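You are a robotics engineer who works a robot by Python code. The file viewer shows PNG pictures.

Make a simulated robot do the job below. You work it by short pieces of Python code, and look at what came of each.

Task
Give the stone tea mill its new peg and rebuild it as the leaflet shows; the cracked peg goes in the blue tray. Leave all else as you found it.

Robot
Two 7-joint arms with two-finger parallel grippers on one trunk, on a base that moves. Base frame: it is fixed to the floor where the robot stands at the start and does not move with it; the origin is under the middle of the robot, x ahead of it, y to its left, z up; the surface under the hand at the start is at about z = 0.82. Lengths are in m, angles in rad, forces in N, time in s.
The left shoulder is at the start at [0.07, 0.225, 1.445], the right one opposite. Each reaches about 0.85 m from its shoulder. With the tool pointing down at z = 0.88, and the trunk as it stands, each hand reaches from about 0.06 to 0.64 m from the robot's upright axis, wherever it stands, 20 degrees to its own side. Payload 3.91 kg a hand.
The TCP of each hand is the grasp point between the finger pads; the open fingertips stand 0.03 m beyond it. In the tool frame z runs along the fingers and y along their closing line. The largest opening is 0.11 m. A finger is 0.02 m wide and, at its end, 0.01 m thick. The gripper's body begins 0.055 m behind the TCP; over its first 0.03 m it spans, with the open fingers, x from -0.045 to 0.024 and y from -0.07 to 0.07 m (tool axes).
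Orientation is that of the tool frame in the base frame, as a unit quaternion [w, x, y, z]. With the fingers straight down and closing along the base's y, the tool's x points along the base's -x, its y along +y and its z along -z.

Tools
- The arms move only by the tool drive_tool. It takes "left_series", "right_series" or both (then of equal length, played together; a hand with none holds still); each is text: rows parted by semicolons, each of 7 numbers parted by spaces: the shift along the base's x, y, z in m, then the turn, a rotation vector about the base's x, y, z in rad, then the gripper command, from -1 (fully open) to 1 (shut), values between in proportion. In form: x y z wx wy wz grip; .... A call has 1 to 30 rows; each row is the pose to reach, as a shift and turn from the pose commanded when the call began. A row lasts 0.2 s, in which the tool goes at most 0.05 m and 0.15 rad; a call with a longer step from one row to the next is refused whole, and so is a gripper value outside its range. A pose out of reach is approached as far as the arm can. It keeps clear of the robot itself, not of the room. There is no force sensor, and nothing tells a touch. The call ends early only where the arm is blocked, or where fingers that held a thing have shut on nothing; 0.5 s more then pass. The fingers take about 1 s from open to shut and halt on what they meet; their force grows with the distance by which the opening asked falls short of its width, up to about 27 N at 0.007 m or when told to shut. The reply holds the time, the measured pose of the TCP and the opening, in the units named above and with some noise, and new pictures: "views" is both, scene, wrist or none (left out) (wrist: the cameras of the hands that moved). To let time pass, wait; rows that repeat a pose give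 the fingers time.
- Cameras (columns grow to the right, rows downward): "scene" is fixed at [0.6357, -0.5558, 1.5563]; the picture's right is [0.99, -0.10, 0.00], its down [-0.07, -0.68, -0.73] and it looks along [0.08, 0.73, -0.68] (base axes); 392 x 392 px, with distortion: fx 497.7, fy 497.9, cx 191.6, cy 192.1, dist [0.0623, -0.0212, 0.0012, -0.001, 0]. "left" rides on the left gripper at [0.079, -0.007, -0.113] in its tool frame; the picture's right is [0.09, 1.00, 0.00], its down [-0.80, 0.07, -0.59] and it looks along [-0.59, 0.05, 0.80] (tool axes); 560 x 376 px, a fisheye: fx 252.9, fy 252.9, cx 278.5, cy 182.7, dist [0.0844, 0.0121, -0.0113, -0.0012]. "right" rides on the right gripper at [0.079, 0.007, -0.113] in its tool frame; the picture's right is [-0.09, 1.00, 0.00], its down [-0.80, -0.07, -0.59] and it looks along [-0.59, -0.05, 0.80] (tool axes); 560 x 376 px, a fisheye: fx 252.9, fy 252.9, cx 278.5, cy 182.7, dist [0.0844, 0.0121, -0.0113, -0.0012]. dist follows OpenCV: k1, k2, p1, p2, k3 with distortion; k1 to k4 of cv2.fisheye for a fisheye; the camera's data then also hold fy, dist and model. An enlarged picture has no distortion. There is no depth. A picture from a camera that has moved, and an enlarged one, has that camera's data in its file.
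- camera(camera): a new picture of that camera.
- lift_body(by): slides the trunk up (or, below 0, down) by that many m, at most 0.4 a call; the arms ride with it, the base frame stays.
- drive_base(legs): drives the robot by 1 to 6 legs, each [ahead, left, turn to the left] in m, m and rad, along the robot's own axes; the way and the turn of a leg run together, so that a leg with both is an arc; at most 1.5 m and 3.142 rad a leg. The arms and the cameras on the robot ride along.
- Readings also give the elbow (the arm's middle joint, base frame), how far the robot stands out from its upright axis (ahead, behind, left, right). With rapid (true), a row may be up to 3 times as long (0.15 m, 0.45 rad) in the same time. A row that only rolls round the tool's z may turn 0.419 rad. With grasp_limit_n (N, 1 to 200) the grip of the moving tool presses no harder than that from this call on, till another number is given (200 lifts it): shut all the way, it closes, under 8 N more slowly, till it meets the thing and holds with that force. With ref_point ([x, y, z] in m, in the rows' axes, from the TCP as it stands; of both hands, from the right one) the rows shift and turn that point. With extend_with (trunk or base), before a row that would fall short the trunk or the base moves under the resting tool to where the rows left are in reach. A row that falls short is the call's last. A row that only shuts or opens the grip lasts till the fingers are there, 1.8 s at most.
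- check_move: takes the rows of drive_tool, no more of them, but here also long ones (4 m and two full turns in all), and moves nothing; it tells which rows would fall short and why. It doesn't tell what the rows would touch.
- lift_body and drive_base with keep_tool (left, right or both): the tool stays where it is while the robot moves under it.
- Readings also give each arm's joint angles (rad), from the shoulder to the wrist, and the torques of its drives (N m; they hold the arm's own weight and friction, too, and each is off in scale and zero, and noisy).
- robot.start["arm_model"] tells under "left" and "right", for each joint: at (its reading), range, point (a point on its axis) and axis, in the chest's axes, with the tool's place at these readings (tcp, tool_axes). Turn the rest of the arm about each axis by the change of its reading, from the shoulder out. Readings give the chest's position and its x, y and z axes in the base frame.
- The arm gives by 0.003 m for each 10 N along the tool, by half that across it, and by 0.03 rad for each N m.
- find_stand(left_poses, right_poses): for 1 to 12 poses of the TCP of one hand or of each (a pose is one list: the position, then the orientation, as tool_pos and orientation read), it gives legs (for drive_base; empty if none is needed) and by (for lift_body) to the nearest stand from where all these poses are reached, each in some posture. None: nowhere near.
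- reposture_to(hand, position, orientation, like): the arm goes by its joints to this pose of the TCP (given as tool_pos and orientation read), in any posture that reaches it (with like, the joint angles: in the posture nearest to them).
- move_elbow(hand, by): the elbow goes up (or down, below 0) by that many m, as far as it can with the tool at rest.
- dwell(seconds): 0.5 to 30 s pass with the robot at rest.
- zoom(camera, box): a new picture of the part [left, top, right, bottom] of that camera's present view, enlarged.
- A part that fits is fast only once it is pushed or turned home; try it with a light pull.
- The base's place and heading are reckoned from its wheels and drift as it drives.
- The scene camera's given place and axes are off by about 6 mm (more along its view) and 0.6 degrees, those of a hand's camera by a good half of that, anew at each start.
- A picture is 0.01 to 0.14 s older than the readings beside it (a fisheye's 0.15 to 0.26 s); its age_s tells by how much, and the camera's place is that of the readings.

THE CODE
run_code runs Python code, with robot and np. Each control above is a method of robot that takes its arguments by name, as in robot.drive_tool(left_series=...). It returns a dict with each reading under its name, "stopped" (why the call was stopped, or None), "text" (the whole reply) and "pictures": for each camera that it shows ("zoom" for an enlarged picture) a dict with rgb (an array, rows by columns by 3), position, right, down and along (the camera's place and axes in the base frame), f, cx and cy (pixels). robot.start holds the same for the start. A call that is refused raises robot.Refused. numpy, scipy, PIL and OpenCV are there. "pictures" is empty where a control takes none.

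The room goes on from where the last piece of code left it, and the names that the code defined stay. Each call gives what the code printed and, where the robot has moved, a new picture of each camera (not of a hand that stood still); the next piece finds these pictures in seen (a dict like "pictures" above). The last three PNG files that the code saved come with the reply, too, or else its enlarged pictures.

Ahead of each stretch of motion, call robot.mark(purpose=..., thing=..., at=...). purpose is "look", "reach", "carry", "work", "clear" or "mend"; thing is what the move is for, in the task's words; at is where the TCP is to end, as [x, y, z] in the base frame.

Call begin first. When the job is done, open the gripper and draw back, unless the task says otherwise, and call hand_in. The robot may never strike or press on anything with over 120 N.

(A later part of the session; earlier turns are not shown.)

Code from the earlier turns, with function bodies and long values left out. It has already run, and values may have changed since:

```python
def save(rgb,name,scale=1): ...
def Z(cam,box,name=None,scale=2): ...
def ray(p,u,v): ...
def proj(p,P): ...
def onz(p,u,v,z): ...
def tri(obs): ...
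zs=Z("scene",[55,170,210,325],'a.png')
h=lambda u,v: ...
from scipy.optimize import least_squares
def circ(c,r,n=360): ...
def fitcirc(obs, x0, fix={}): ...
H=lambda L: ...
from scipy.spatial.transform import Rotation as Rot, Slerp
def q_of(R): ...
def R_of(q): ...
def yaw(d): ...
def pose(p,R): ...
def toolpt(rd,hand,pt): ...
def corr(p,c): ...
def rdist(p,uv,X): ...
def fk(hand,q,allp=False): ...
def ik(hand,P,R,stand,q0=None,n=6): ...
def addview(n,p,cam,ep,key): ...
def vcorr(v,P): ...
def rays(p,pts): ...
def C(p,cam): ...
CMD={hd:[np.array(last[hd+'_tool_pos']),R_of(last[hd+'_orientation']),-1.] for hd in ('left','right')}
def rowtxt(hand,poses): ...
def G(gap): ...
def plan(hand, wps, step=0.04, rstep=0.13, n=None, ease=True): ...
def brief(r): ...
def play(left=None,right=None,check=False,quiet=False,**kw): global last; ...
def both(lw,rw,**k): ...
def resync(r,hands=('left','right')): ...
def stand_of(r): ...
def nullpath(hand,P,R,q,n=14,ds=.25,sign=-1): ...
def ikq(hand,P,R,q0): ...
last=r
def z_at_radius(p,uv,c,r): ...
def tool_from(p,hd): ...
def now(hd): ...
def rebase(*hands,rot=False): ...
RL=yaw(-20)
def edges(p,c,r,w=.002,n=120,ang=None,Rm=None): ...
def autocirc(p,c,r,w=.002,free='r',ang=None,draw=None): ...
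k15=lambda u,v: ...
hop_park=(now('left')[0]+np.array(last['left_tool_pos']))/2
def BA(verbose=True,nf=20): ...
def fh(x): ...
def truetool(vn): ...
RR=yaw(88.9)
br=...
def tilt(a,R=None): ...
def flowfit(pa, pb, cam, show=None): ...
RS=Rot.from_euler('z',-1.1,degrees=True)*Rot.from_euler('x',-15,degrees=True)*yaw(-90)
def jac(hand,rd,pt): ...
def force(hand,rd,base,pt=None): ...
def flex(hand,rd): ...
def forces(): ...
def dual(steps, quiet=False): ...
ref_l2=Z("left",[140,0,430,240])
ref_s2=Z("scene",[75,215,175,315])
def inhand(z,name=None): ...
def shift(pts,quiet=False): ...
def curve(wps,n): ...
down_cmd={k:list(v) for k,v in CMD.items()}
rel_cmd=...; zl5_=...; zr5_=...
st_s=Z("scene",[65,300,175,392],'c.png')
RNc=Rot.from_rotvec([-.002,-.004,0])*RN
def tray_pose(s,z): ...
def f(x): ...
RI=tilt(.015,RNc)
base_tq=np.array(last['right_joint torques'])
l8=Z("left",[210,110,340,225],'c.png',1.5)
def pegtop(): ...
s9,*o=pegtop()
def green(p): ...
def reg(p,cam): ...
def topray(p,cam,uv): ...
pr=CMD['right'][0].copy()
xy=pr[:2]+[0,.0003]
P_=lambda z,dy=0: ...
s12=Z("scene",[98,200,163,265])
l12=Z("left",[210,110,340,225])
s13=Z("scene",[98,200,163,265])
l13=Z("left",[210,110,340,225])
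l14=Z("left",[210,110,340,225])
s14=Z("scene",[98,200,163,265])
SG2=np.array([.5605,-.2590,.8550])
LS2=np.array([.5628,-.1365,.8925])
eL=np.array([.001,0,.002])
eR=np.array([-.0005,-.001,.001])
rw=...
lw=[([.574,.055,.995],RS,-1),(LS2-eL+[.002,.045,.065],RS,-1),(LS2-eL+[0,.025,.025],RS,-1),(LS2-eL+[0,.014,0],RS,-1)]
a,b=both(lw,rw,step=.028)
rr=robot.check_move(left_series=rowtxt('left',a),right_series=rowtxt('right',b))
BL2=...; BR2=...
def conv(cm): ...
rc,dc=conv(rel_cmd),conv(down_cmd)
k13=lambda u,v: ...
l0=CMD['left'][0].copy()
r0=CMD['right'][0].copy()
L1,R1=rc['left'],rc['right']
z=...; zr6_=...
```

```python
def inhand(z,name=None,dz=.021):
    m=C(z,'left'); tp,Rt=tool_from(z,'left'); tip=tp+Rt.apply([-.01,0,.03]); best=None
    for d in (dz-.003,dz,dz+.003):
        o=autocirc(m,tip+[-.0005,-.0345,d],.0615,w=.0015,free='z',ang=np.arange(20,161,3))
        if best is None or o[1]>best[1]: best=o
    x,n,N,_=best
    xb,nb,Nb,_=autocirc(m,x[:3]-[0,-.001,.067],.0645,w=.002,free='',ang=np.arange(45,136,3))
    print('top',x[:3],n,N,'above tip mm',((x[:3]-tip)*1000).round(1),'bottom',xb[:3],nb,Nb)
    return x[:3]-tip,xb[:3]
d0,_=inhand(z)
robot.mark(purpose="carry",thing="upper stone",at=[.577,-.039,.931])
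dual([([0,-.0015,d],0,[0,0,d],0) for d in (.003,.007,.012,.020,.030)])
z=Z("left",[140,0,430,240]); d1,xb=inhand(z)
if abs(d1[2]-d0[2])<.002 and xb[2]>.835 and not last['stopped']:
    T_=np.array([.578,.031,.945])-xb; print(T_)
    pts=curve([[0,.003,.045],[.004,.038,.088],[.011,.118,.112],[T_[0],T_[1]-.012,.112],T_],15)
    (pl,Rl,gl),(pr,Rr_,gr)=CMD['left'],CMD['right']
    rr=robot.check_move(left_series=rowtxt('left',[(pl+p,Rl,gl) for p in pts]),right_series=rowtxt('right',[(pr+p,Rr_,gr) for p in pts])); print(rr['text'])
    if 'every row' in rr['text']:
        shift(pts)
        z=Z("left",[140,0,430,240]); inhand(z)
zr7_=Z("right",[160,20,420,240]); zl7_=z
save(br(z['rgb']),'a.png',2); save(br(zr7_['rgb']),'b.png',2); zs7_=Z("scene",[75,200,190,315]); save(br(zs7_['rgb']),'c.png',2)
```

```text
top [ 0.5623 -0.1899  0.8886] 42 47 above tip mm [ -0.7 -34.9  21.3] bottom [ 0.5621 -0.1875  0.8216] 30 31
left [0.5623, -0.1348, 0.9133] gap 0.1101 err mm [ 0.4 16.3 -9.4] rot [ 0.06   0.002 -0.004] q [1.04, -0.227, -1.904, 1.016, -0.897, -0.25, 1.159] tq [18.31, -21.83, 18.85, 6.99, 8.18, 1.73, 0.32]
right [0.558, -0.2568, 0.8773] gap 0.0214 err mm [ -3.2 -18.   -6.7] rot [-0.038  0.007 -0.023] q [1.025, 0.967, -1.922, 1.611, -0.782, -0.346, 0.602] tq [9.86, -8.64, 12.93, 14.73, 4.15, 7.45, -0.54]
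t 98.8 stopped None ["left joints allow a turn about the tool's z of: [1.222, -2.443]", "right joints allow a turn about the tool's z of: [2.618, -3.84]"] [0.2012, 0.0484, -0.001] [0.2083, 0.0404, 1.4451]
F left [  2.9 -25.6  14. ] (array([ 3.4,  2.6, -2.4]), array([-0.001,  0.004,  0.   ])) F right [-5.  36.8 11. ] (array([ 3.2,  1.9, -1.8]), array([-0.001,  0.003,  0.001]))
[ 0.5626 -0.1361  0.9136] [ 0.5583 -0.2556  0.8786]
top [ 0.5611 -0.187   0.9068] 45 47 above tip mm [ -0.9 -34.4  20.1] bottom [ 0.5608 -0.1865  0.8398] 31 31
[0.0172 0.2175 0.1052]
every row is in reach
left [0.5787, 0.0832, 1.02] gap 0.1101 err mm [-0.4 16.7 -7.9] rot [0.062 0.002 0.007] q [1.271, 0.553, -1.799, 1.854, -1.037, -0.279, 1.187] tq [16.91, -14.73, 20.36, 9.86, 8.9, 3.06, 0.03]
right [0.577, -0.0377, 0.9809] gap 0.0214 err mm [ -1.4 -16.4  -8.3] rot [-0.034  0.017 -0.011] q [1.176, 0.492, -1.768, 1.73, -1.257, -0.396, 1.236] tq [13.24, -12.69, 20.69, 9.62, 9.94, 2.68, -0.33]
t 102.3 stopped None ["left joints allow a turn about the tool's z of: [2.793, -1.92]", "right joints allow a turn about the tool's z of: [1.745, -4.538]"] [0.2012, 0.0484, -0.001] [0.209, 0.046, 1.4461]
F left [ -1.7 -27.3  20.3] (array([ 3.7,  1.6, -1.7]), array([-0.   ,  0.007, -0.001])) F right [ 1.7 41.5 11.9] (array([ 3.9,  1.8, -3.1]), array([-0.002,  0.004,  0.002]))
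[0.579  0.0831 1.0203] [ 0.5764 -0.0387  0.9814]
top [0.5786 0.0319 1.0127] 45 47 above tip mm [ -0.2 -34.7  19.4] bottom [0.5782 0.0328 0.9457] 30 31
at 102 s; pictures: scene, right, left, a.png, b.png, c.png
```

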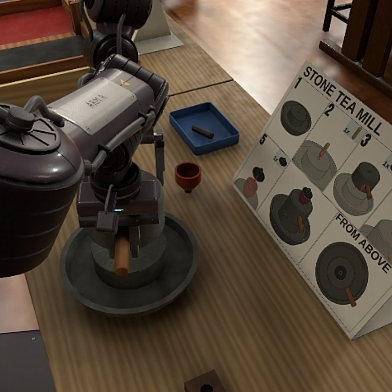

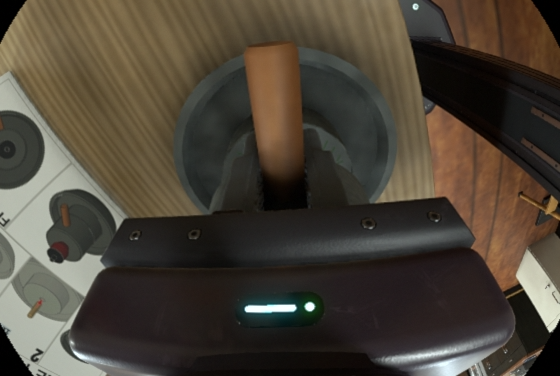

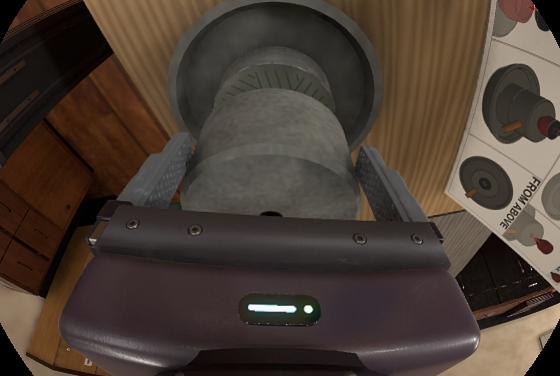

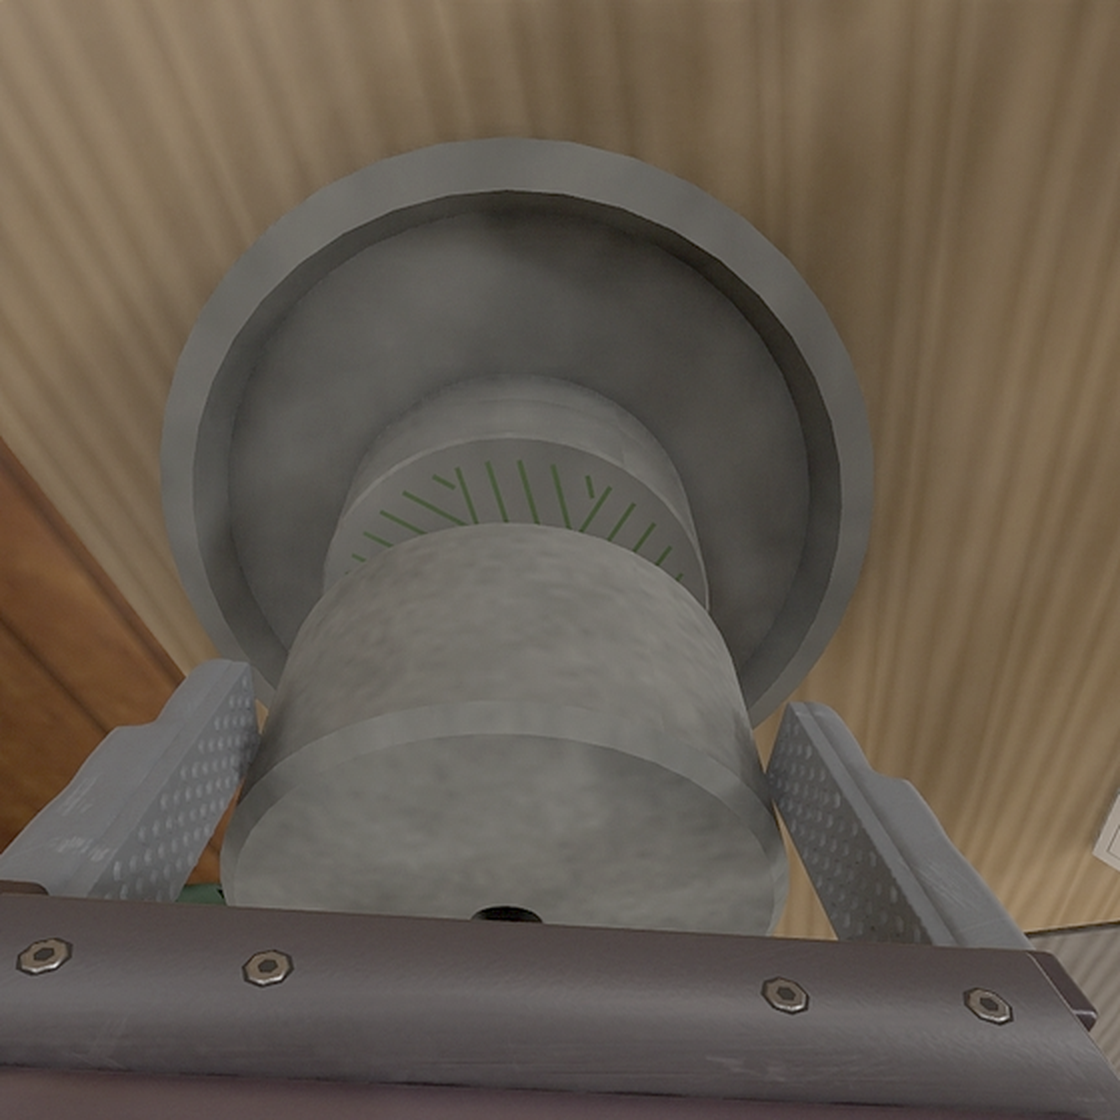

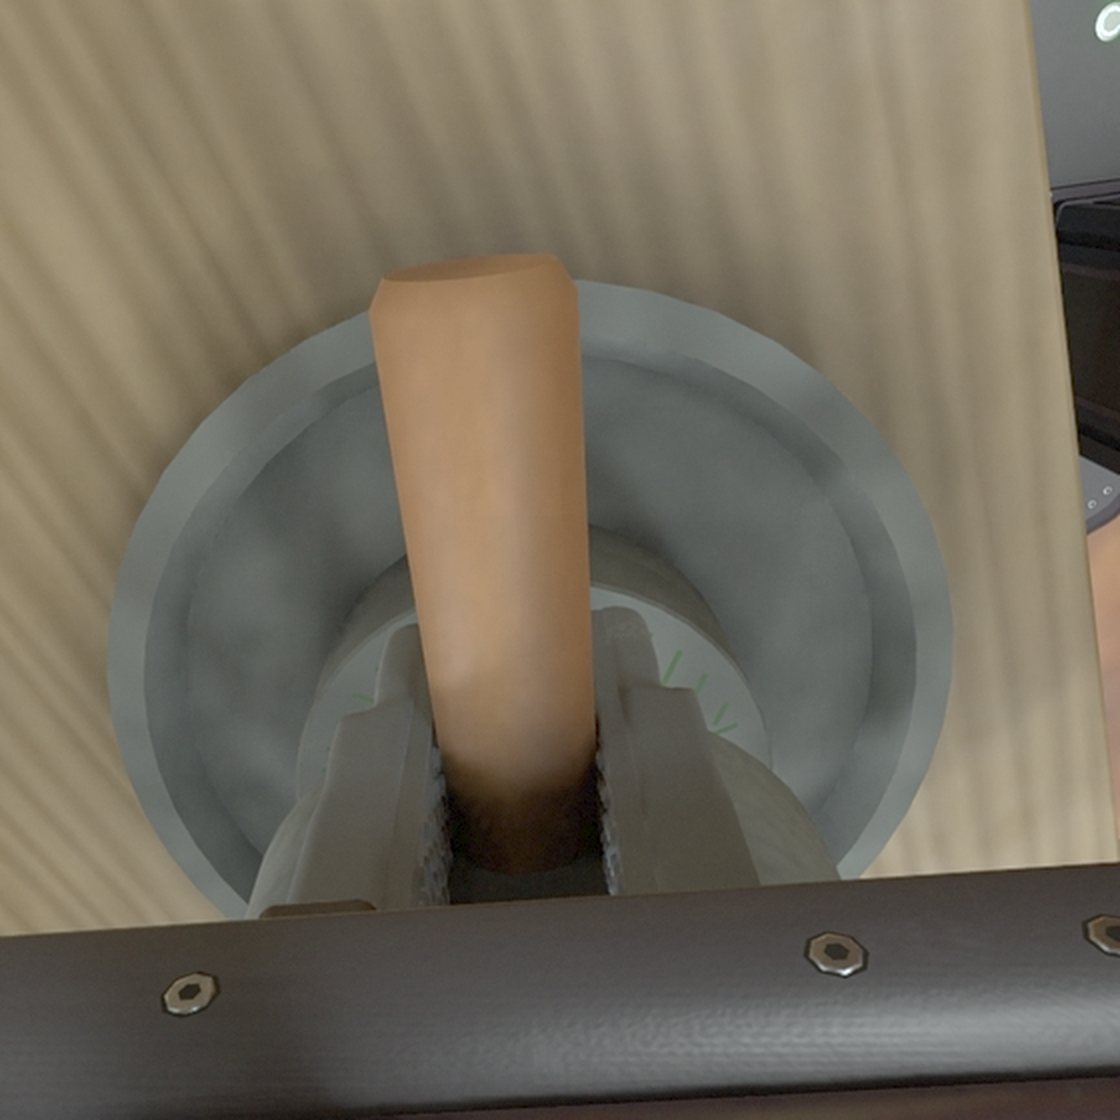

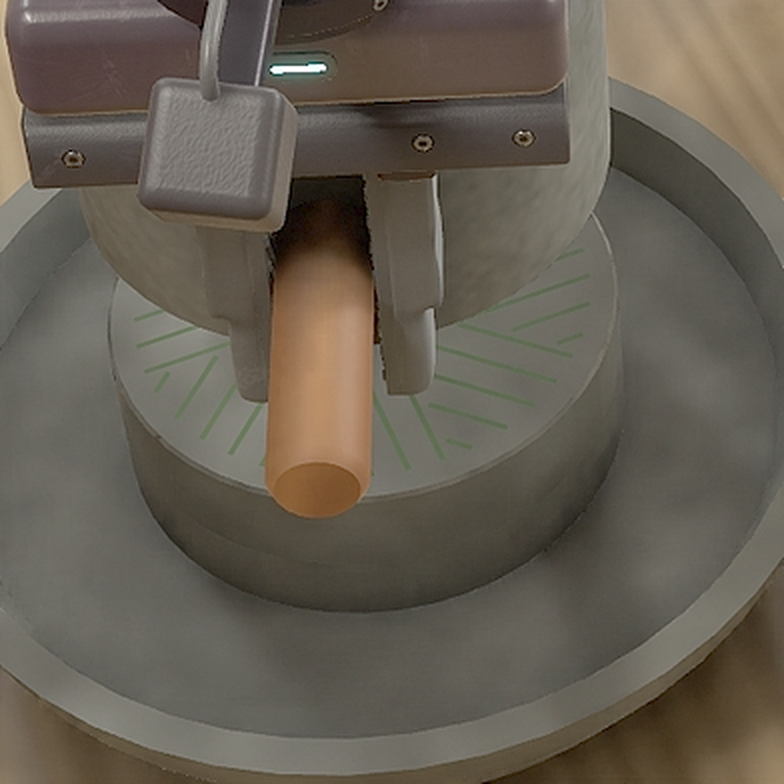

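```python
def stonefit(zl,zs_,c0,draw=False):
    L=C(zl,'left'); Sx=C(zs_,'scene')
    # register each view on the base
    rim=autocirc(L,[.5785,.033,.865],.1222,w=.003,ang=np.arange(-20,200,4)); low=autocirc(L,[*rim[0][:2],.895],.0636,w=.0012,free='',ang=np.arange(50,131,3))
    lows=autocirc(Sx,[.5792,.0311,.895],.0636,w=.001,free='',ang=np.r_[190:240:3,300:360:3])
    print('rim',rim[:3],'low',low[:3],'scene low',lows[:3])
    oL=np.r_[low[0][:2],0]; oS=np.array([.5792,.0311,0]); x=np.r_[c0[:2]-oL[:2],c0[2],0,0]
    spec=[(L,oL,.067,.0615,np.arange(10,171,3)),(L,oL,.064,.0645,np.arange(40,141,3)),(L,oL,0,.0645,np.arange(40,141,3)),(Sx,oS,0,.0645,np.r_[200:240:2,302:345:2])]
    for w in (.0025,.0012):
        Rm=Rot.from_rotvec([x[3],x[4],0]).as_matrix(); E=[rays(m,edges(m,o+x[:3]+Rm[:,2]*dz,r,w if m is Sx else w*.6,ang=ang,Rm=Rm)) for m,o,dz,r,ang in spec]
        def f(x):
            n=Rot.from_rotvec([x[3],x[4],0]).as_matrix()[:,2]; res=[]
            for (m,o,dz,r,ang),(p,d) in zip(spec,E):
                c=o+x[:3]+n*dz; X=p+d*(((c-p)@n)/(d@n))[:,None]; res.append(np.linalg.norm(X-c,axis=1)-r)
            return np.concatenate(res)
        s=least_squares(f,x,loss='cauchy',f_scale=.0003,x_scale=[.001]*3+[.01]*2); x=s.x
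    print('offset',x,'inl',(np.abs(s.fun)<.0005).mean()); return x
stonefit(zl7_,zs7_,np.array([.5782,.0328,.9457]))
print('seated reference'); stonefit(ref_l2,ref_s2,np.array([.578,.0286,.8955]))
a=autocirc(C(st_s,'scene'),[.5615,-.189,.8865],.0615,w=.0015); print(a[:3]); print(autocirc(C(st_s,'scene'),[*a[0][:2],.8835],.0645,w=.0015,ang=np.arange(-10,190,4))[:3]); print(autocirc(C(st_s,'scene'),[*a[0][:2],.886],.0085,w=.0015)[:3])
```

```text
rim (array([0.5779, 0.0311, 0.865 , 0.1228]), np.int64(53), 55) low (array([0.5776, 0.0318, 0.895 , 0.0636]), np.int64(27), 27) scene low (array([0.5791, 0.0313, 0.895 , 0.0636]), np.int64(35), 37)
offset [ 0.0001  0.0022  0.948  -0.0016  0.0179] inl 0.8333333333333334
seated reference
rim (array([0.5778, 0.0306, 0.865 , 0.1224]), np.int64(50), 55) low (array([0.5766, 0.0307, 0.895 , 0.0636]), np.int64(17), 27) scene low (array([0.5801, 0.0303, 0.895 , 0.0636]), np.int64(28), 37)
offset [-0.0002 -0.0014  0.8965  0.0011  0.0163] inl 0.7378048780487805
(array([ 0.5608, -0.1896,  0.8865,  0.0623]), np.int64(42), 84)
(array([ 0.5608, -0.1863,  0.8835,  0.0632]), np.int64(29), 50)
(array([ 0.5616, -0.1889,  0.886 ,  0.009 ]), np.int64(64), 116)
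at 102 s; pictures: none, as the robot has not moved
```

```python
BL=np.array([15.1,0.0,5.7,.6,.1,.1,.05]); BR=np.array([10.5,.5,6.9,2.1,.05,-.06,-.22]); forces()
robot.mark(purpose="carry",thing="upper stone",at=[.577,-.040,.930])
shift([[0,-.0015,-.003],[0,-.0023,-.008],[0,-.0023,-.012]])
z=Z("left",[140,0,430,240]); d,xb=inhand(z); zs_=Z("scene",[75,200,190,315]); x=stonefit(z,zs_,xb)
dx,dy=-x[0]-.0002,-x[1]-.0002
if abs(dx)<.003 and abs(dy)<.003:
    shift([[dx,dy,-.002],[dx,dy,-.005],[dx,dy,-.009],[dx,dy,-.015]])
    z=Z("left",[140,0,430,240]); d,xb=inhand(z); zs_=Z("scene",[75,200,190,315]); x=stonefit(z,zs_,xb)
save(br(z['rgb']),'a.png',1.5); save(br(zs_['rgb']),'c.png',2)
```

```text
F left [ -1.9 -31.1  16. ] (array([ 3.7,  1.6, -1.7]), array([-0.   ,  0.007, -0.001])) F right [ 2.  39.7  6. ] (array([ 3.9,  1.8, -3.1]), array([-0.002,  0.004,  0.002]))
left [0.5784, 0.0822, 1.0079] gap 0.1101 err mm [-0.7 18.  -8. ] rot [0.062 0.001 0.004] q [1.248, 0.543, -1.81, 1.824, -1.012, -0.29, 1.161] tq [17.85, -14.86, 20.42, 10.04, 8.69, 2.99, 0.17]
right [0.5772, -0.0396, 0.9698] gap 0.0214 err mm [ -1.2 -16.   -7.4] rot [-0.034  0.017 -0.011] q [1.155, 0.487, -1.78, 1.702, -1.229, -0.408, 1.21] tq [13.57, -13.07, 20.15, 10.65, 9.31, 3.1, -0.31]
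t 103.3 stopped None ["left joints allow a turn about the tool's z of: [2.793, -2.094]", "right joints allow a turn about the tool's z of: [1.92, -4.538]"] [0.2012, 0.0484, -0.001] [0.2089, 0.0456, 1.4462]
F left [ -1.  -30.2  16.6] (array([ 3.1,  1.6, -1.6]), array([-0.001,  0.007, -0.003])) F right [ 0.2 38.5  8. ] (array([ 5.1,  1.4, -1.8]), array([-0.001,  0.003,  0.002]))
[0.5794 0.0816 1.0069] [ 0.576 -0.039  0.97 ]
top [0.5789 0.0305 0.9993] 44 47 above tip mm [ -0.2 -34.6  19.4] bottom [0.5783 0.0314 0.9323] 31 31
rim (array([0.5786, 0.032 , 0.865 , 0.1222]), np.int64(54), 55) low (array([0.5785, 0.0325, 0.895 , 0.0636]), np.int64(27), 27) scene low (array([0.5791, 0.0312, 0.895 , 0.0636]), np.int64(35), 37)
offset [-0.0008  0.0002  0.9354 -0.0055  0.0195] inl 0.7592592592592593
left [0.5792, 0.0799, 0.9929] gap 0.1101 err mm [-0.5 16.2 -8. ] rot [ 0.063 -0.002  0.013] q [1.222, 0.531, -1.822, 1.791, -0.984, -0.304, 1.138] tq [17.56, -16.38, 20.42, 11.11, 8.55, 3.57, 0.0]
right [0.5775, -0.0408, 0.9553] gap 0.0214 err mm [ -1.5 -16.8  -6.9] rot [-0.028  0.017 -0.008] q [1.133, 0.483, -1.794, 1.667, -1.187, -0.419, 1.168] tq [14.17, -12.75, 20.26, 9.76, 9.59, 2.97, -0.22]
t 104.4 stopped None ["left joints allow a turn about the tool's z of: [2.793, -2.094]", "right joints allow a turn about the tool's z of: [1.92, -4.538]"] [0.2012, 0.0484, -0.001] [0.2089, 0.0455, 1.4461]
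F left [ -2.6 -30.7  17.4] (array([ 3.8,  0. , -2.6]), array([-0.001,  0.004,  0.001])) F right [ 3.1 38.8  4.4] (array([ 4.2,  1.2, -2. ]), array([0.   , 0.006, 0.001]))
[0.5791 0.0802 0.9924] [ 0.5754 -0.0411  0.9544]
top [0.5789 0.029  0.9848] 46 47 above tip mm [ -0.1 -34.7  19.4] bottom [0.5783 0.03   0.9178] 31 31
rim (array([0.5779, 0.0338, 0.865 , 0.1197]), np.int64(50), 55) low (array([0.5779, 0.0333, 0.895 , 0.0636]), np.int64(27), 27) scene low (array([0.5783, 0.0302, 0.895 , 0.0636]), np.int64(28), 37)
offset [ 0.0002 -0.003   0.9176  0.0128  0.0092] inl 0.7378048780487805
at 104 s; pictures: scene, right, left, a.png, c.png
```

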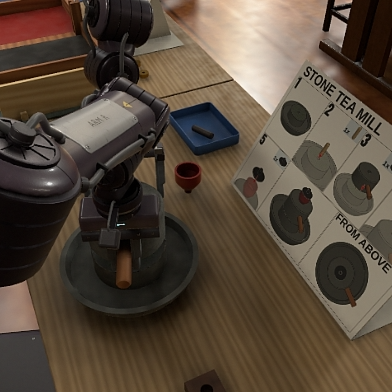

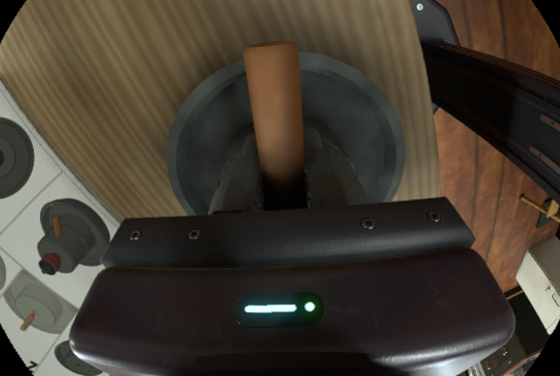

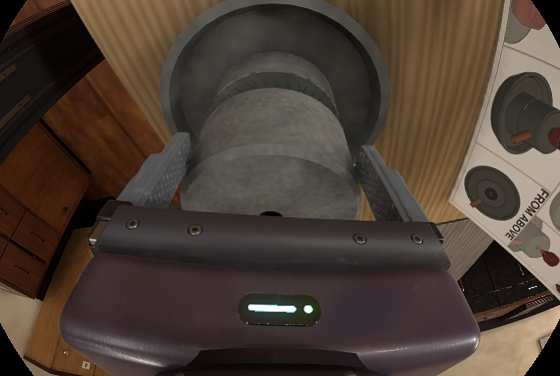

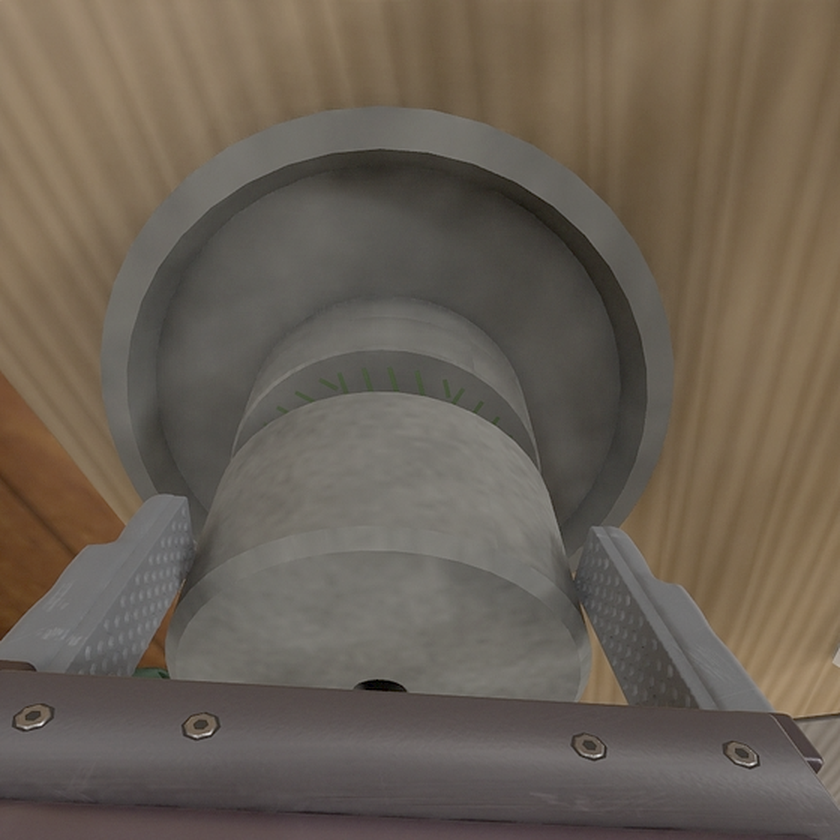

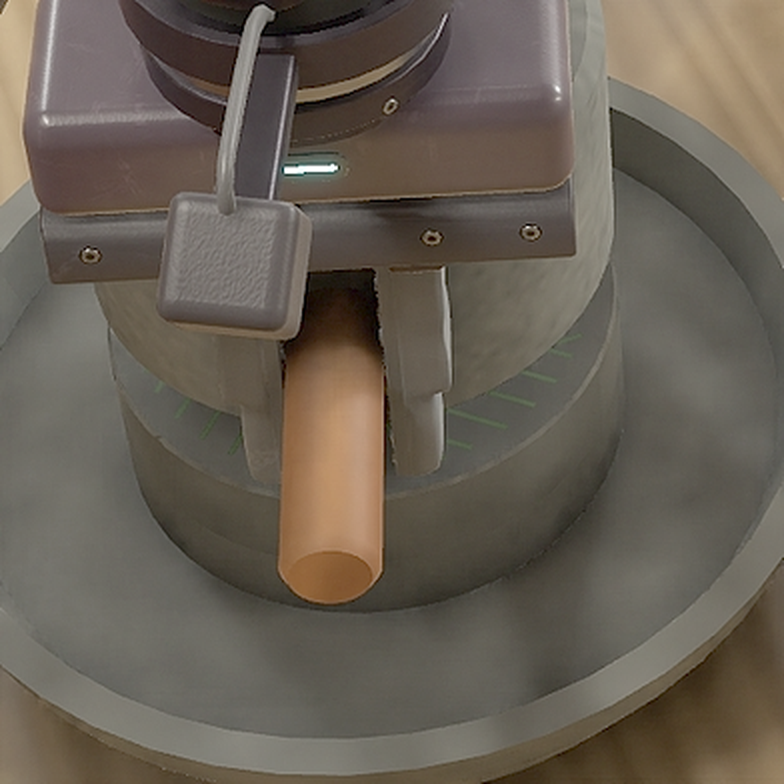

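```python
shift([[0,.0008,-.005],[0,.0014,-.012],[0,.0014,-.018],[0,.0014,-.023],[0,.0014,-.028],[0,.0014,-.032]])
z=Z("left",[140,0,430,240]); d,xb=inhand(z); zs_=Z("scene",[75,200,190,315])
save(br(z['rgb']),'a.png',2); save(br(zs_['rgb']),'c.png',2)
```

```text
left [0.5772, 0.0814, 0.9692] gap 0.1101 err mm [-2.5 16.3  0.3] rot [ 0.052 -0.008  0.007] q [1.175, 0.52, -1.843, 1.728, -0.918, -0.312, 1.066] tq [12.97, -16.24, 16.21, 8.34, 8.34, 3.41, 0.04]
right [0.5763, -0.0397, 0.9287] gap 0.0219 err mm [ -2.7 -17.1  -1.5] rot [-0.018  0.004 -0.01 ] q [1.107, 0.461, -1.838, 1.597, -1.098, -0.421, 1.112] tq [10.0, -14.93, 17.38, 9.08, 10.47, 4.25, -0.43]
t 106.0 stopped None ["left joints allow a turn about the tool's z of: [2.793, -2.443]", "right joints allow a turn about the tool's z of: [2.094, -4.538]"] [0.2012, 0.0483, -0.001] [0.203, 0.0456, 1.4447]
F left [  0.7 -35.1  -3.1] (array([ 4.5,  1. , -0.9]), array([-0.002,  0.004,  0.   ])) F right [  2.6  44.  -13.2] (array([ 4.5,  1.1, -2.4]), array([-0.001,  0.003,  0.001]))
[0.5768 0.0811 0.969 ] [ 0.5747 -0.0404  0.9305]
top [0.5762 0.0298 0.9624] 46 47 above tip mm [ -0.5 -34.6  20.3] bottom [0.5763 0.0316 0.8954] 24 31
at 106 s; pictures: scene, right, left, a.png, c.png
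```

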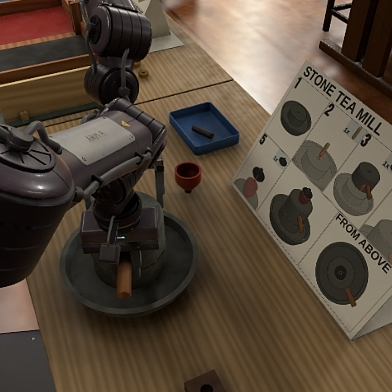

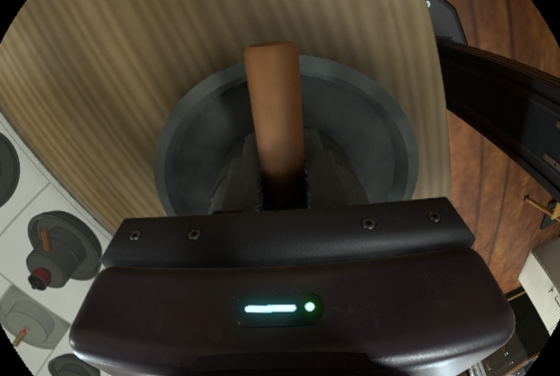

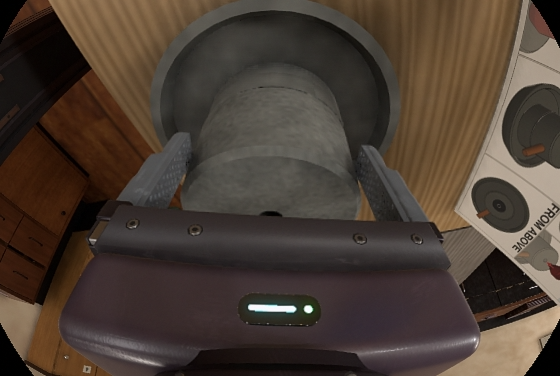

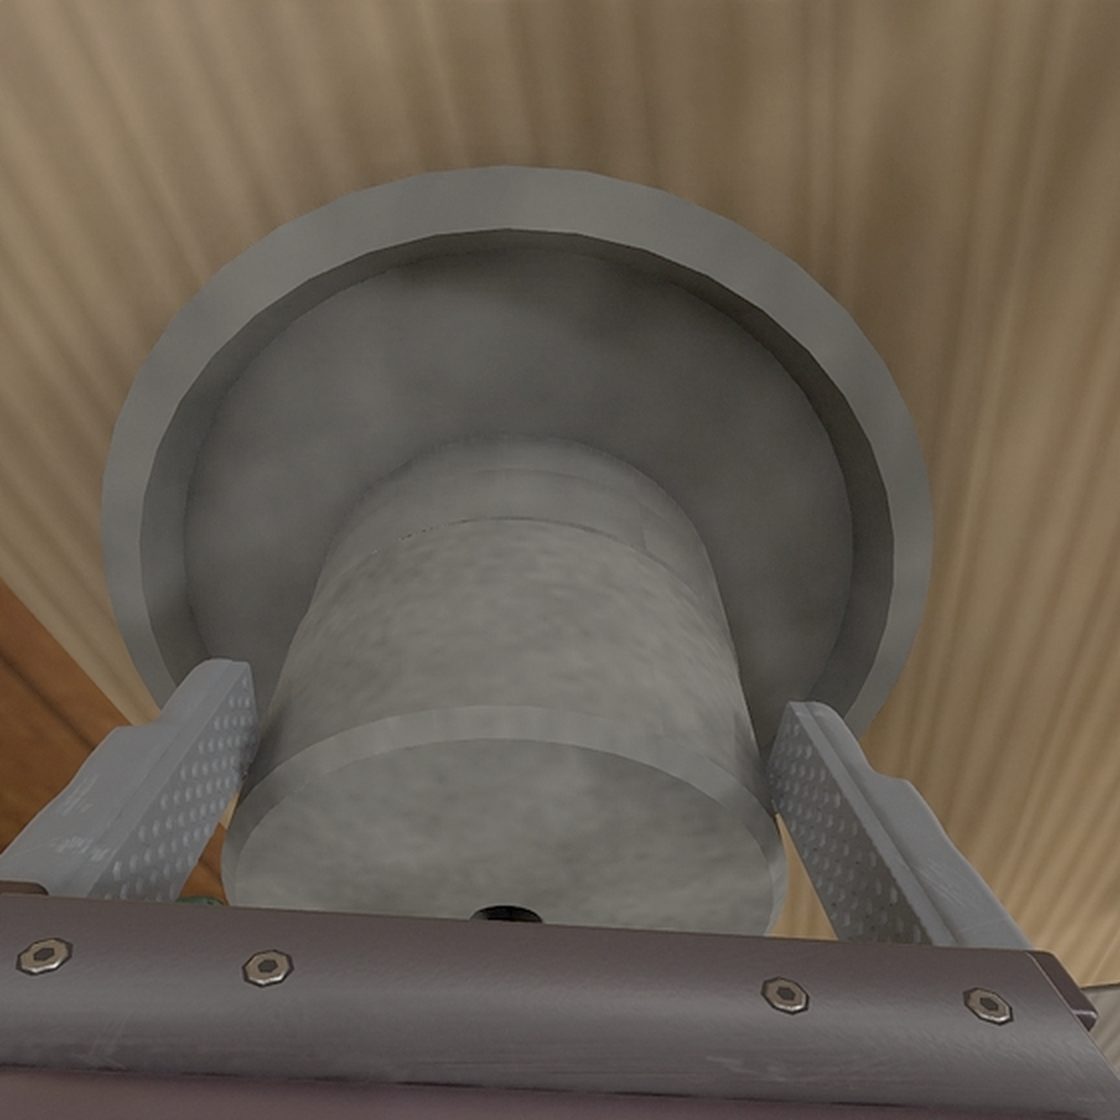

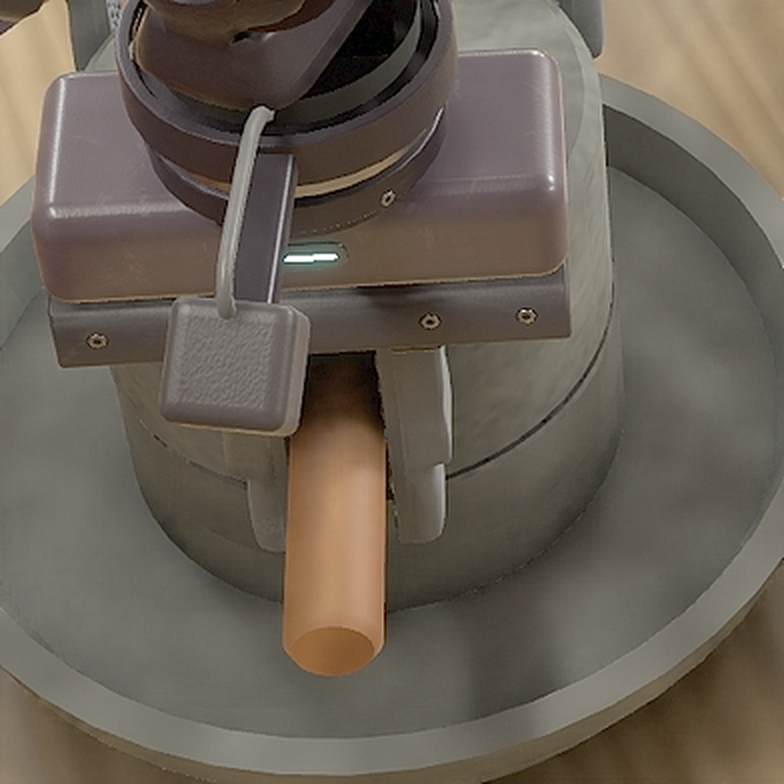

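```python
def centre(z):
    d,xb=inhand(z); L=C(z,'left'); rim=autocirc(L,[.578,.032,.865],.1222,w=.003,free='z',ang=np.arange(-20,200,4)); tp,Rt=tool_from(z,'left'); top=d+tp+Rt.apply([-.01,0,.03])
    print('rim',rim[:3],'top-rim',(top-rim[0][:3])*1000,'bottom-rim',(xb-rim[0][:3])*1000)
centre(z)
shift([[.002,0,.001],[.0038,0,.001]])
z=Z("left",[140,0,430,240]); centre(z); zs_=Z("scene",[75,200,190,315])
save(br(z['rgb']),'a.png',1.5); save(br(zs_['rgb']),'c.png',2)
```

```text
top [0.5762 0.0298 0.9624] 46 47 above tip mm [ -0.5 -34.6  20.3] bottom [0.5763 0.0316 0.8954] 24 31
rim (array([0.5773, 0.0312, 0.8655, 0.1222]), np.int64(52), 55) top-rim [-1.0467 -1.4661 96.9254] bottom-rim [-1.0035  0.3373 29.9254]
left [0.5799, 0.0818, 0.9689] gap 0.1102 err mm [-3.6 16.7 -1. ] rot [ 0.05  -0.007  0.007] q [1.176, 0.517, -1.84, 1.716, -0.92, -0.302, 1.059] tq [15.43, -15.71, 17.32, 7.37, 8.25, 2.92, 0.23]
right [0.5772, -0.0394, 0.9298] gap 0.0219 err mm [ -5.6 -16.8  -1.4] rot [-0.018  0.007 -0.01 ] q [1.108, 0.459, -1.836, 1.588, -1.098, -0.414, 1.105] tq [12.39, -14.7, 18.85, 8.54, 9.61, 2.88, 0.0]
t 106.8 stopped None ["left joints allow a turn about the tool's z of: [2.793, -2.443]", "right joints allow a turn about the tool's z of: [2.094, -4.538]"] [0.2011, 0.0484, -0.001] [0.2033, 0.0465, 1.4444]
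F left [  2.7 -32.7   0.7] (array([ 3.5,  0.5, -0.9]), array([-0.002,  0.004,  0.001])) F right [ 5.9 39.2 -6.1] (array([ 2.5,  0.8, -1. ]), array([-0.001,  0.004,  0.   ]))
[0.5793 0.0815 0.9684] [ 0.5782 -0.0393  0.9292]
top [0.5785 0.03   0.9618] 46 47 above tip mm [ -0.7 -34.7  20.2] bottom [0.5785 0.032  0.8948] 27 31
rim (array([0.5788, 0.0318, 0.8649, 0.1222]), np.int64(51), 55) top-rim [-0.2261 -1.7102 96.8318] bottom-rim [-0.2408  0.2103 29.8318]
at 107 s; pictures: scene, a.png, c.png
```

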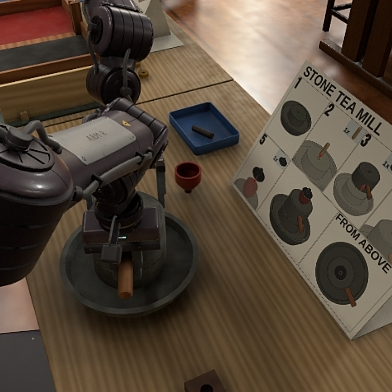

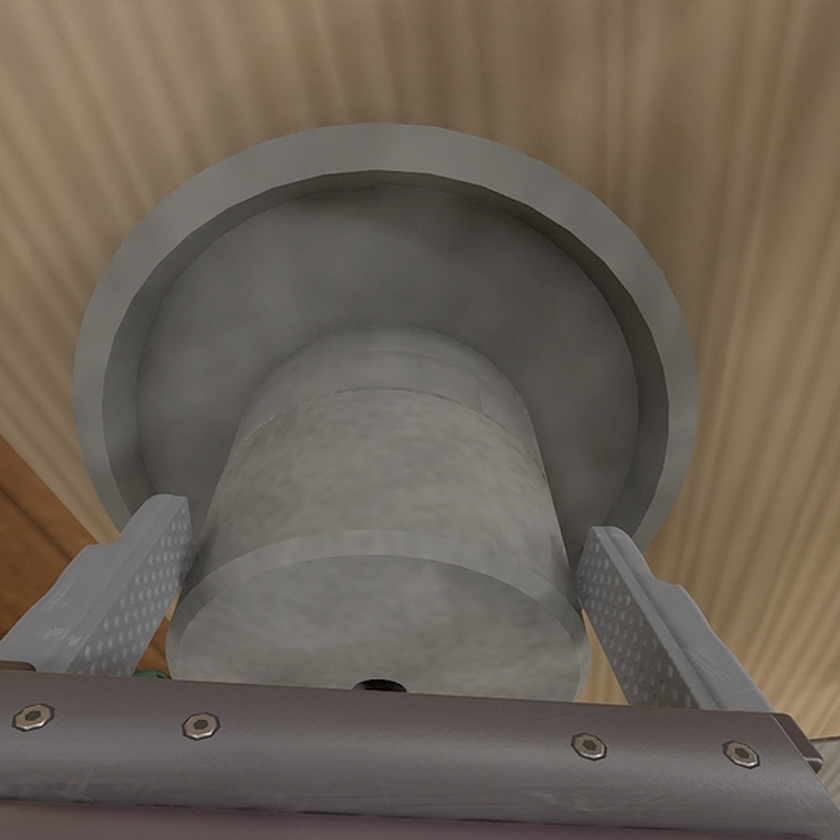

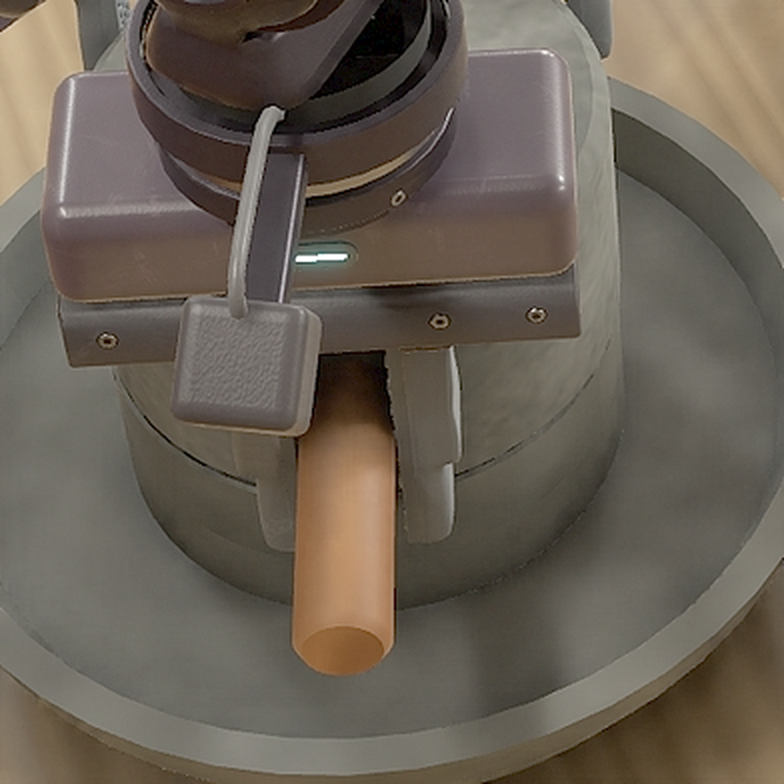

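```python
robot.mark(purpose="clear",thing="upper stone",at=[.58,.105,.98])
dual([(np.array([-.003,.0175,0])*u,.025*u,np.array([-.004,-.016,0])*u,-.012*u) for u in (.33,.66,1)])
pl,Rl,_=CMD['left']; pr,Rr_,_=CMD['right']
play([(pl+[0,.004,0],Rl,-1),(pl+[0,.012,.003],RS,-1)],[(pr,Rr_,G(.045)),(pr,Rr_,G(.045))],quiet=True); print(last['right_finger_gap'])
if last['right_finger_gap']>.035:
    print(hop_park)
    a,b=both([([.60,.145,.985],Rot.from_euler('x',-10,degrees=True)*yaw(-75),-1),(hop_park+[.001,0,.045],RL,G(.082))],[(pr+[0,-.015,.05],RR,G(.05)),([.54,-.14,.995],RR,G(.08)),([.46,-.27,.99],RR,-1)],step=.025)
    rr=robot.check_move(left_series=rowtxt('left',a),right_series=rowtxt('right',b)); print(rr['text'])
    if 'every row' in rr['text']:
        robot.mark(purpose="reach",thing="red hopper",at=hop_park.tolist())
        play(a,b); print(now('left')[0])
        z=Z("left",[170,20,380,220],'a.png',1.3); print(autocirc(C(z,'left'),hop_park-[0,0,.007],.0236,w=.003)[:3])
        zs8=Z("scene",[55,170,210,325]); save(np.hstack([zs['rgb'],zs8['rgb']]),'b.png',2)
```

```text
left [0.5806, 0.0844, 0.9689] gap 0.11 err mm [ 0.1  1.8 -1. ] rot [ 0.004 -0.003  0.004] q [1.189, 0.541, -1.859, 1.738, -0.885, -0.286, 1.049] tq [15.17, -0.29, 8.29, 1.54, 0.88, -0.09, 0.03]
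right [0.5772, -0.0394, 0.9297] gap 0.0219 err mm [-1.6 -0.8 -1.5] rot [-0.005  0.006 -0.008] q [1.107, 0.466, -1.838, 1.604, -1.094, -0.424, 1.11] tq [10.34, -0.53, 7.28, 3.7, 0.15, 0.77, -0.52]
t 107.8 stopped None ["left joints allow a turn about the tool's z of: [4.363, -2.269]", "right joints allow a turn about the tool's z of: [2.094, -4.538]"] [0.2015, 0.0483, -0.001] [0.208, 0.0458, 1.4447]
F left [ 1.5 -1.6  3. ] (array([ 2.7,  1.5, -2. ]), array([-0.   ,  0.005, -0.   ])) F right [-3.3  1.9  3.4] (array([ 2.3,  1.5, -1. ]), array([-0.002,  0.004,  0.001]))
[0.5804 0.0834 0.97  ] [ 0.5774 -0.0392  0.9292]
0.0446
[0.7025 0.2363 0.8858]
every row is in reach
left [0.7018, 0.2344, 0.9303] gap 0.0819 err mm [-1.7 -1.9 -0.5] rot [0.004 0.001 0.001] q [1.122, 0.531, -1.7, 1.196, -1.094, -0.232, 1.854] tq [17.34, 1.07, 6.12, 0.0, -0.11, 0.12, -0.02]
right [0.4578, -0.2725, 0.9906] gap 0.1101 err mm [-2.2 -2.5  0.6] rot [ 0.006  0.003 -0.003] q [1.107, 1.445, -1.897, 2.176, -0.909, -0.463, 0.606] tq [5.01, 4.11, 4.95, 2.42, -0.09, -0.08, -0.18]
t 113.4 stopped None ["left joints allow a turn about the tool's z of: [5.236, -4.189]", "right joints allow a turn about the tool's z of: [2.269, -3.665]"] [0.2012, 0.0484, -0.001] [0.2056, 0.045, 1.4438]
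[0.7039 0.2335 0.9309]
(array([0.704 , 0.2367, 0.8788, 0.0239]), np.int64(120), 120)
at 113 s; pictures: scene, right, left, a.png, b.png
```

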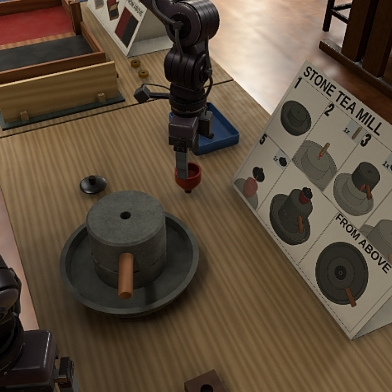

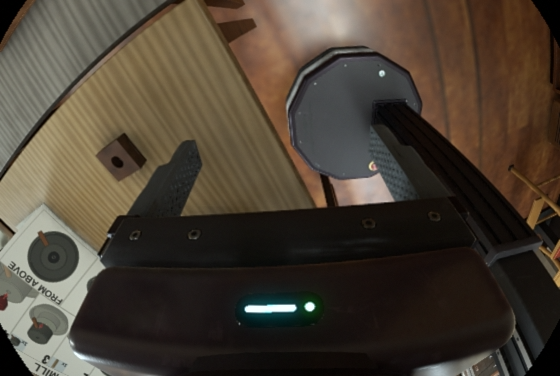

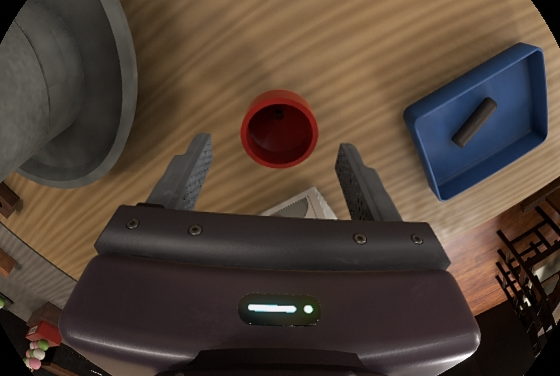

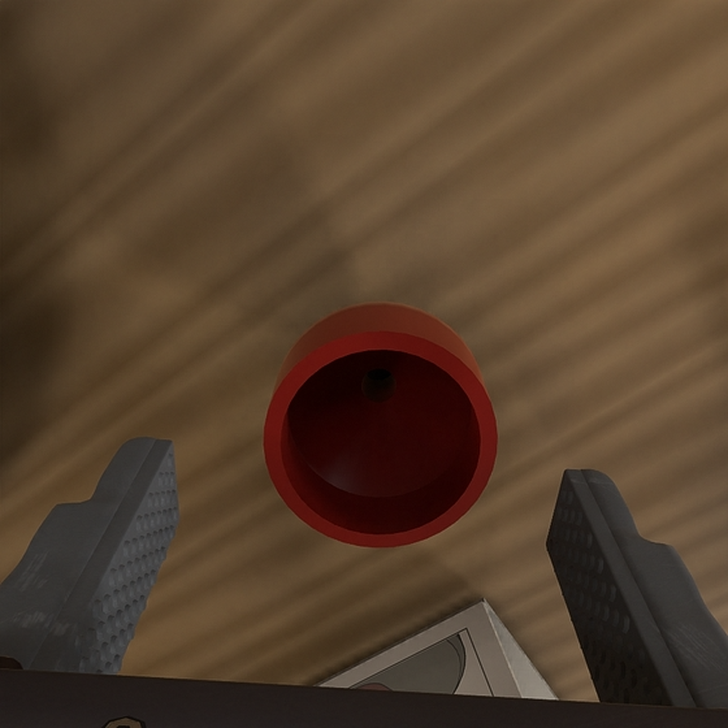

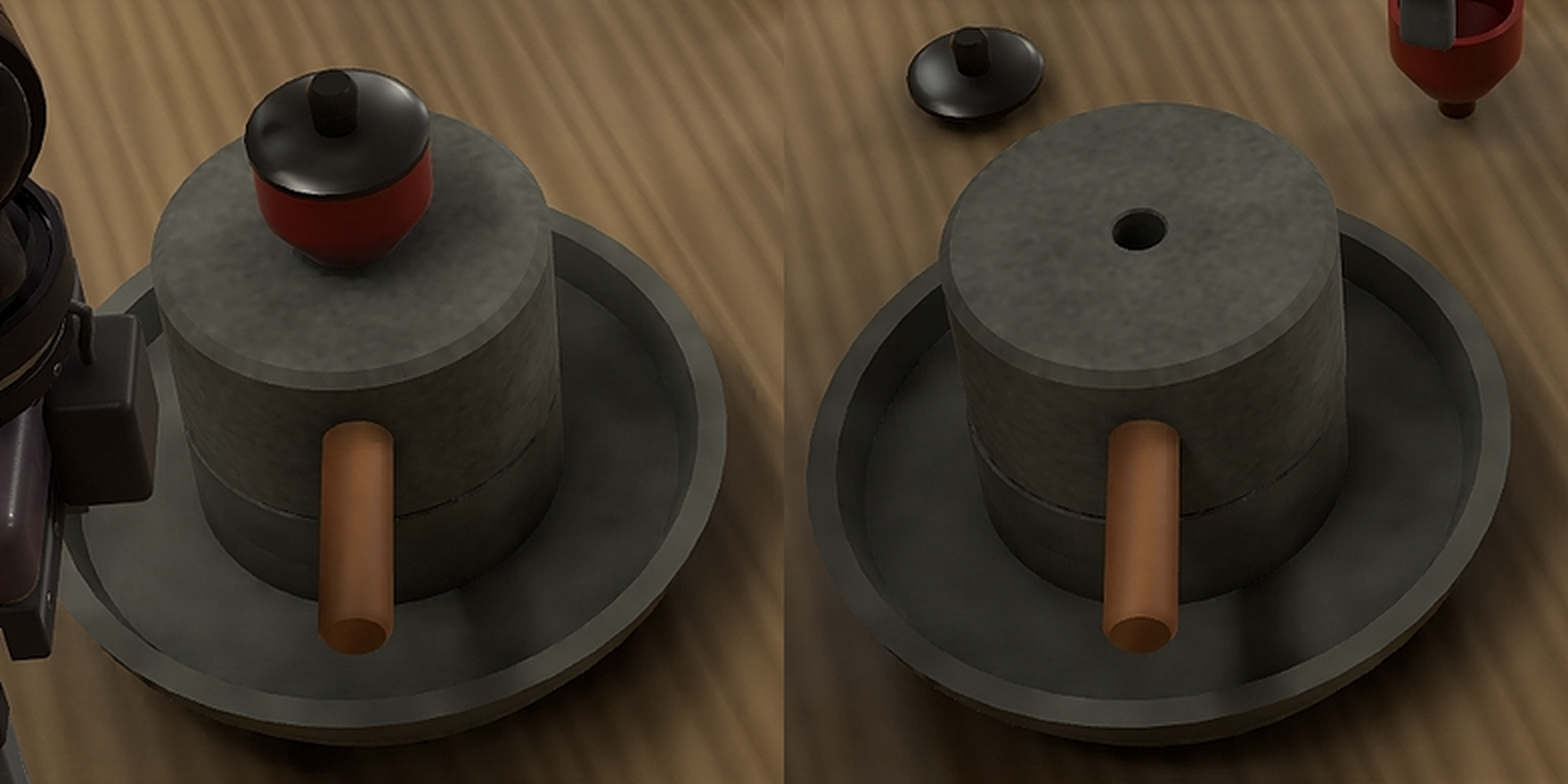

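```python
hole_s=Z("scene",[93,165,158,230]); print(autocirc(C(hole_s,'scene'),[.5795,.0325,.962],.0092,w=.0015)[:3])
RLh=Rot.from_rotvec([-.003,-.003,0])*RL
g=CMD['left'][0]+[.0005,.0026,-.045]
robot.mark(purpose="reach",thing="red hopper",at=hop_park.tolist())
play(left=plan('left',[(g+[0,0,.02],RLh,G(.078)),(g,RLh,G(.072))],step=.012))
z=Z("left",[170,40,380,240]); tp=tool_from(z,'left')[0]; x=autocirc(C(z,'left'),[*tp[:2],.8795],.0236,w=.003); print(tp,x[:3]); d=x[0][:2]-tp[:2]
if x[1]>90 and np.abs(d).max()<.004:
    g=g+[*d,0]
    play(left=[(g,RLh,G(.064)),(g,RLh,1),(g,RLh,1)],grasp_limit_n=14)
    if .052<last['left_finger_gap']<.058:
        robot.mark(purpose="carry",thing="red hopper",at=[.579,.0325,1.013])
        play(left=plan('left',[(g+[0,0,.03],RLh,1),([.675,.19,1.0],RLh,1),([.61,.085,1.05],RLh,1),([.5795,.033,1.04],RLh,1)],step=.028)); print(now('left')[0])
hz=Z("left",[170,20,390,240],'a.png',1.6); hs=Z("scene",[93,165,158,230],'b.png')
```

```text
(array([0.5801, 0.0333, 0.962 , 0.0087]), np.int64(120), 120)
left [0.7042, 0.2403, 0.886] gap 0.0716 err mm [0.2 1.4 0.2] rot [ 0.    -0.001 -0.001] q [1.049, 0.469, -1.721, 1.04, -0.993, -0.208, 1.763] tq [16.85, 0.78, 4.85, -0.07, -0.11, -0.05, 0.12]
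right [0.4579, -0.2723, 0.9906] gap 0.1101 err mm [-2.1 -2.3  0.6] rot [ 0.006  0.003 -0.003] q [1.107, 1.445, -1.897, 2.176, -0.909, -0.463, 0.606] tq [5.22, 4.6, 5.3, 1.68, -0.03, 0.06, -0.26]
t 114.8 stopped None ["left joints allow a turn about the tool's z of: [5.236, -3.84]"] [0.2012, 0.0484, -0.001] [0.2056, 0.0452, 1.4438]
[0.7038 0.2393 0.8849] (array([0.7026, 0.238 , 0.8795, 0.0253]), np.int64(59), 116)
at 115 s; pictures: scene, left, a.png, b.png
```

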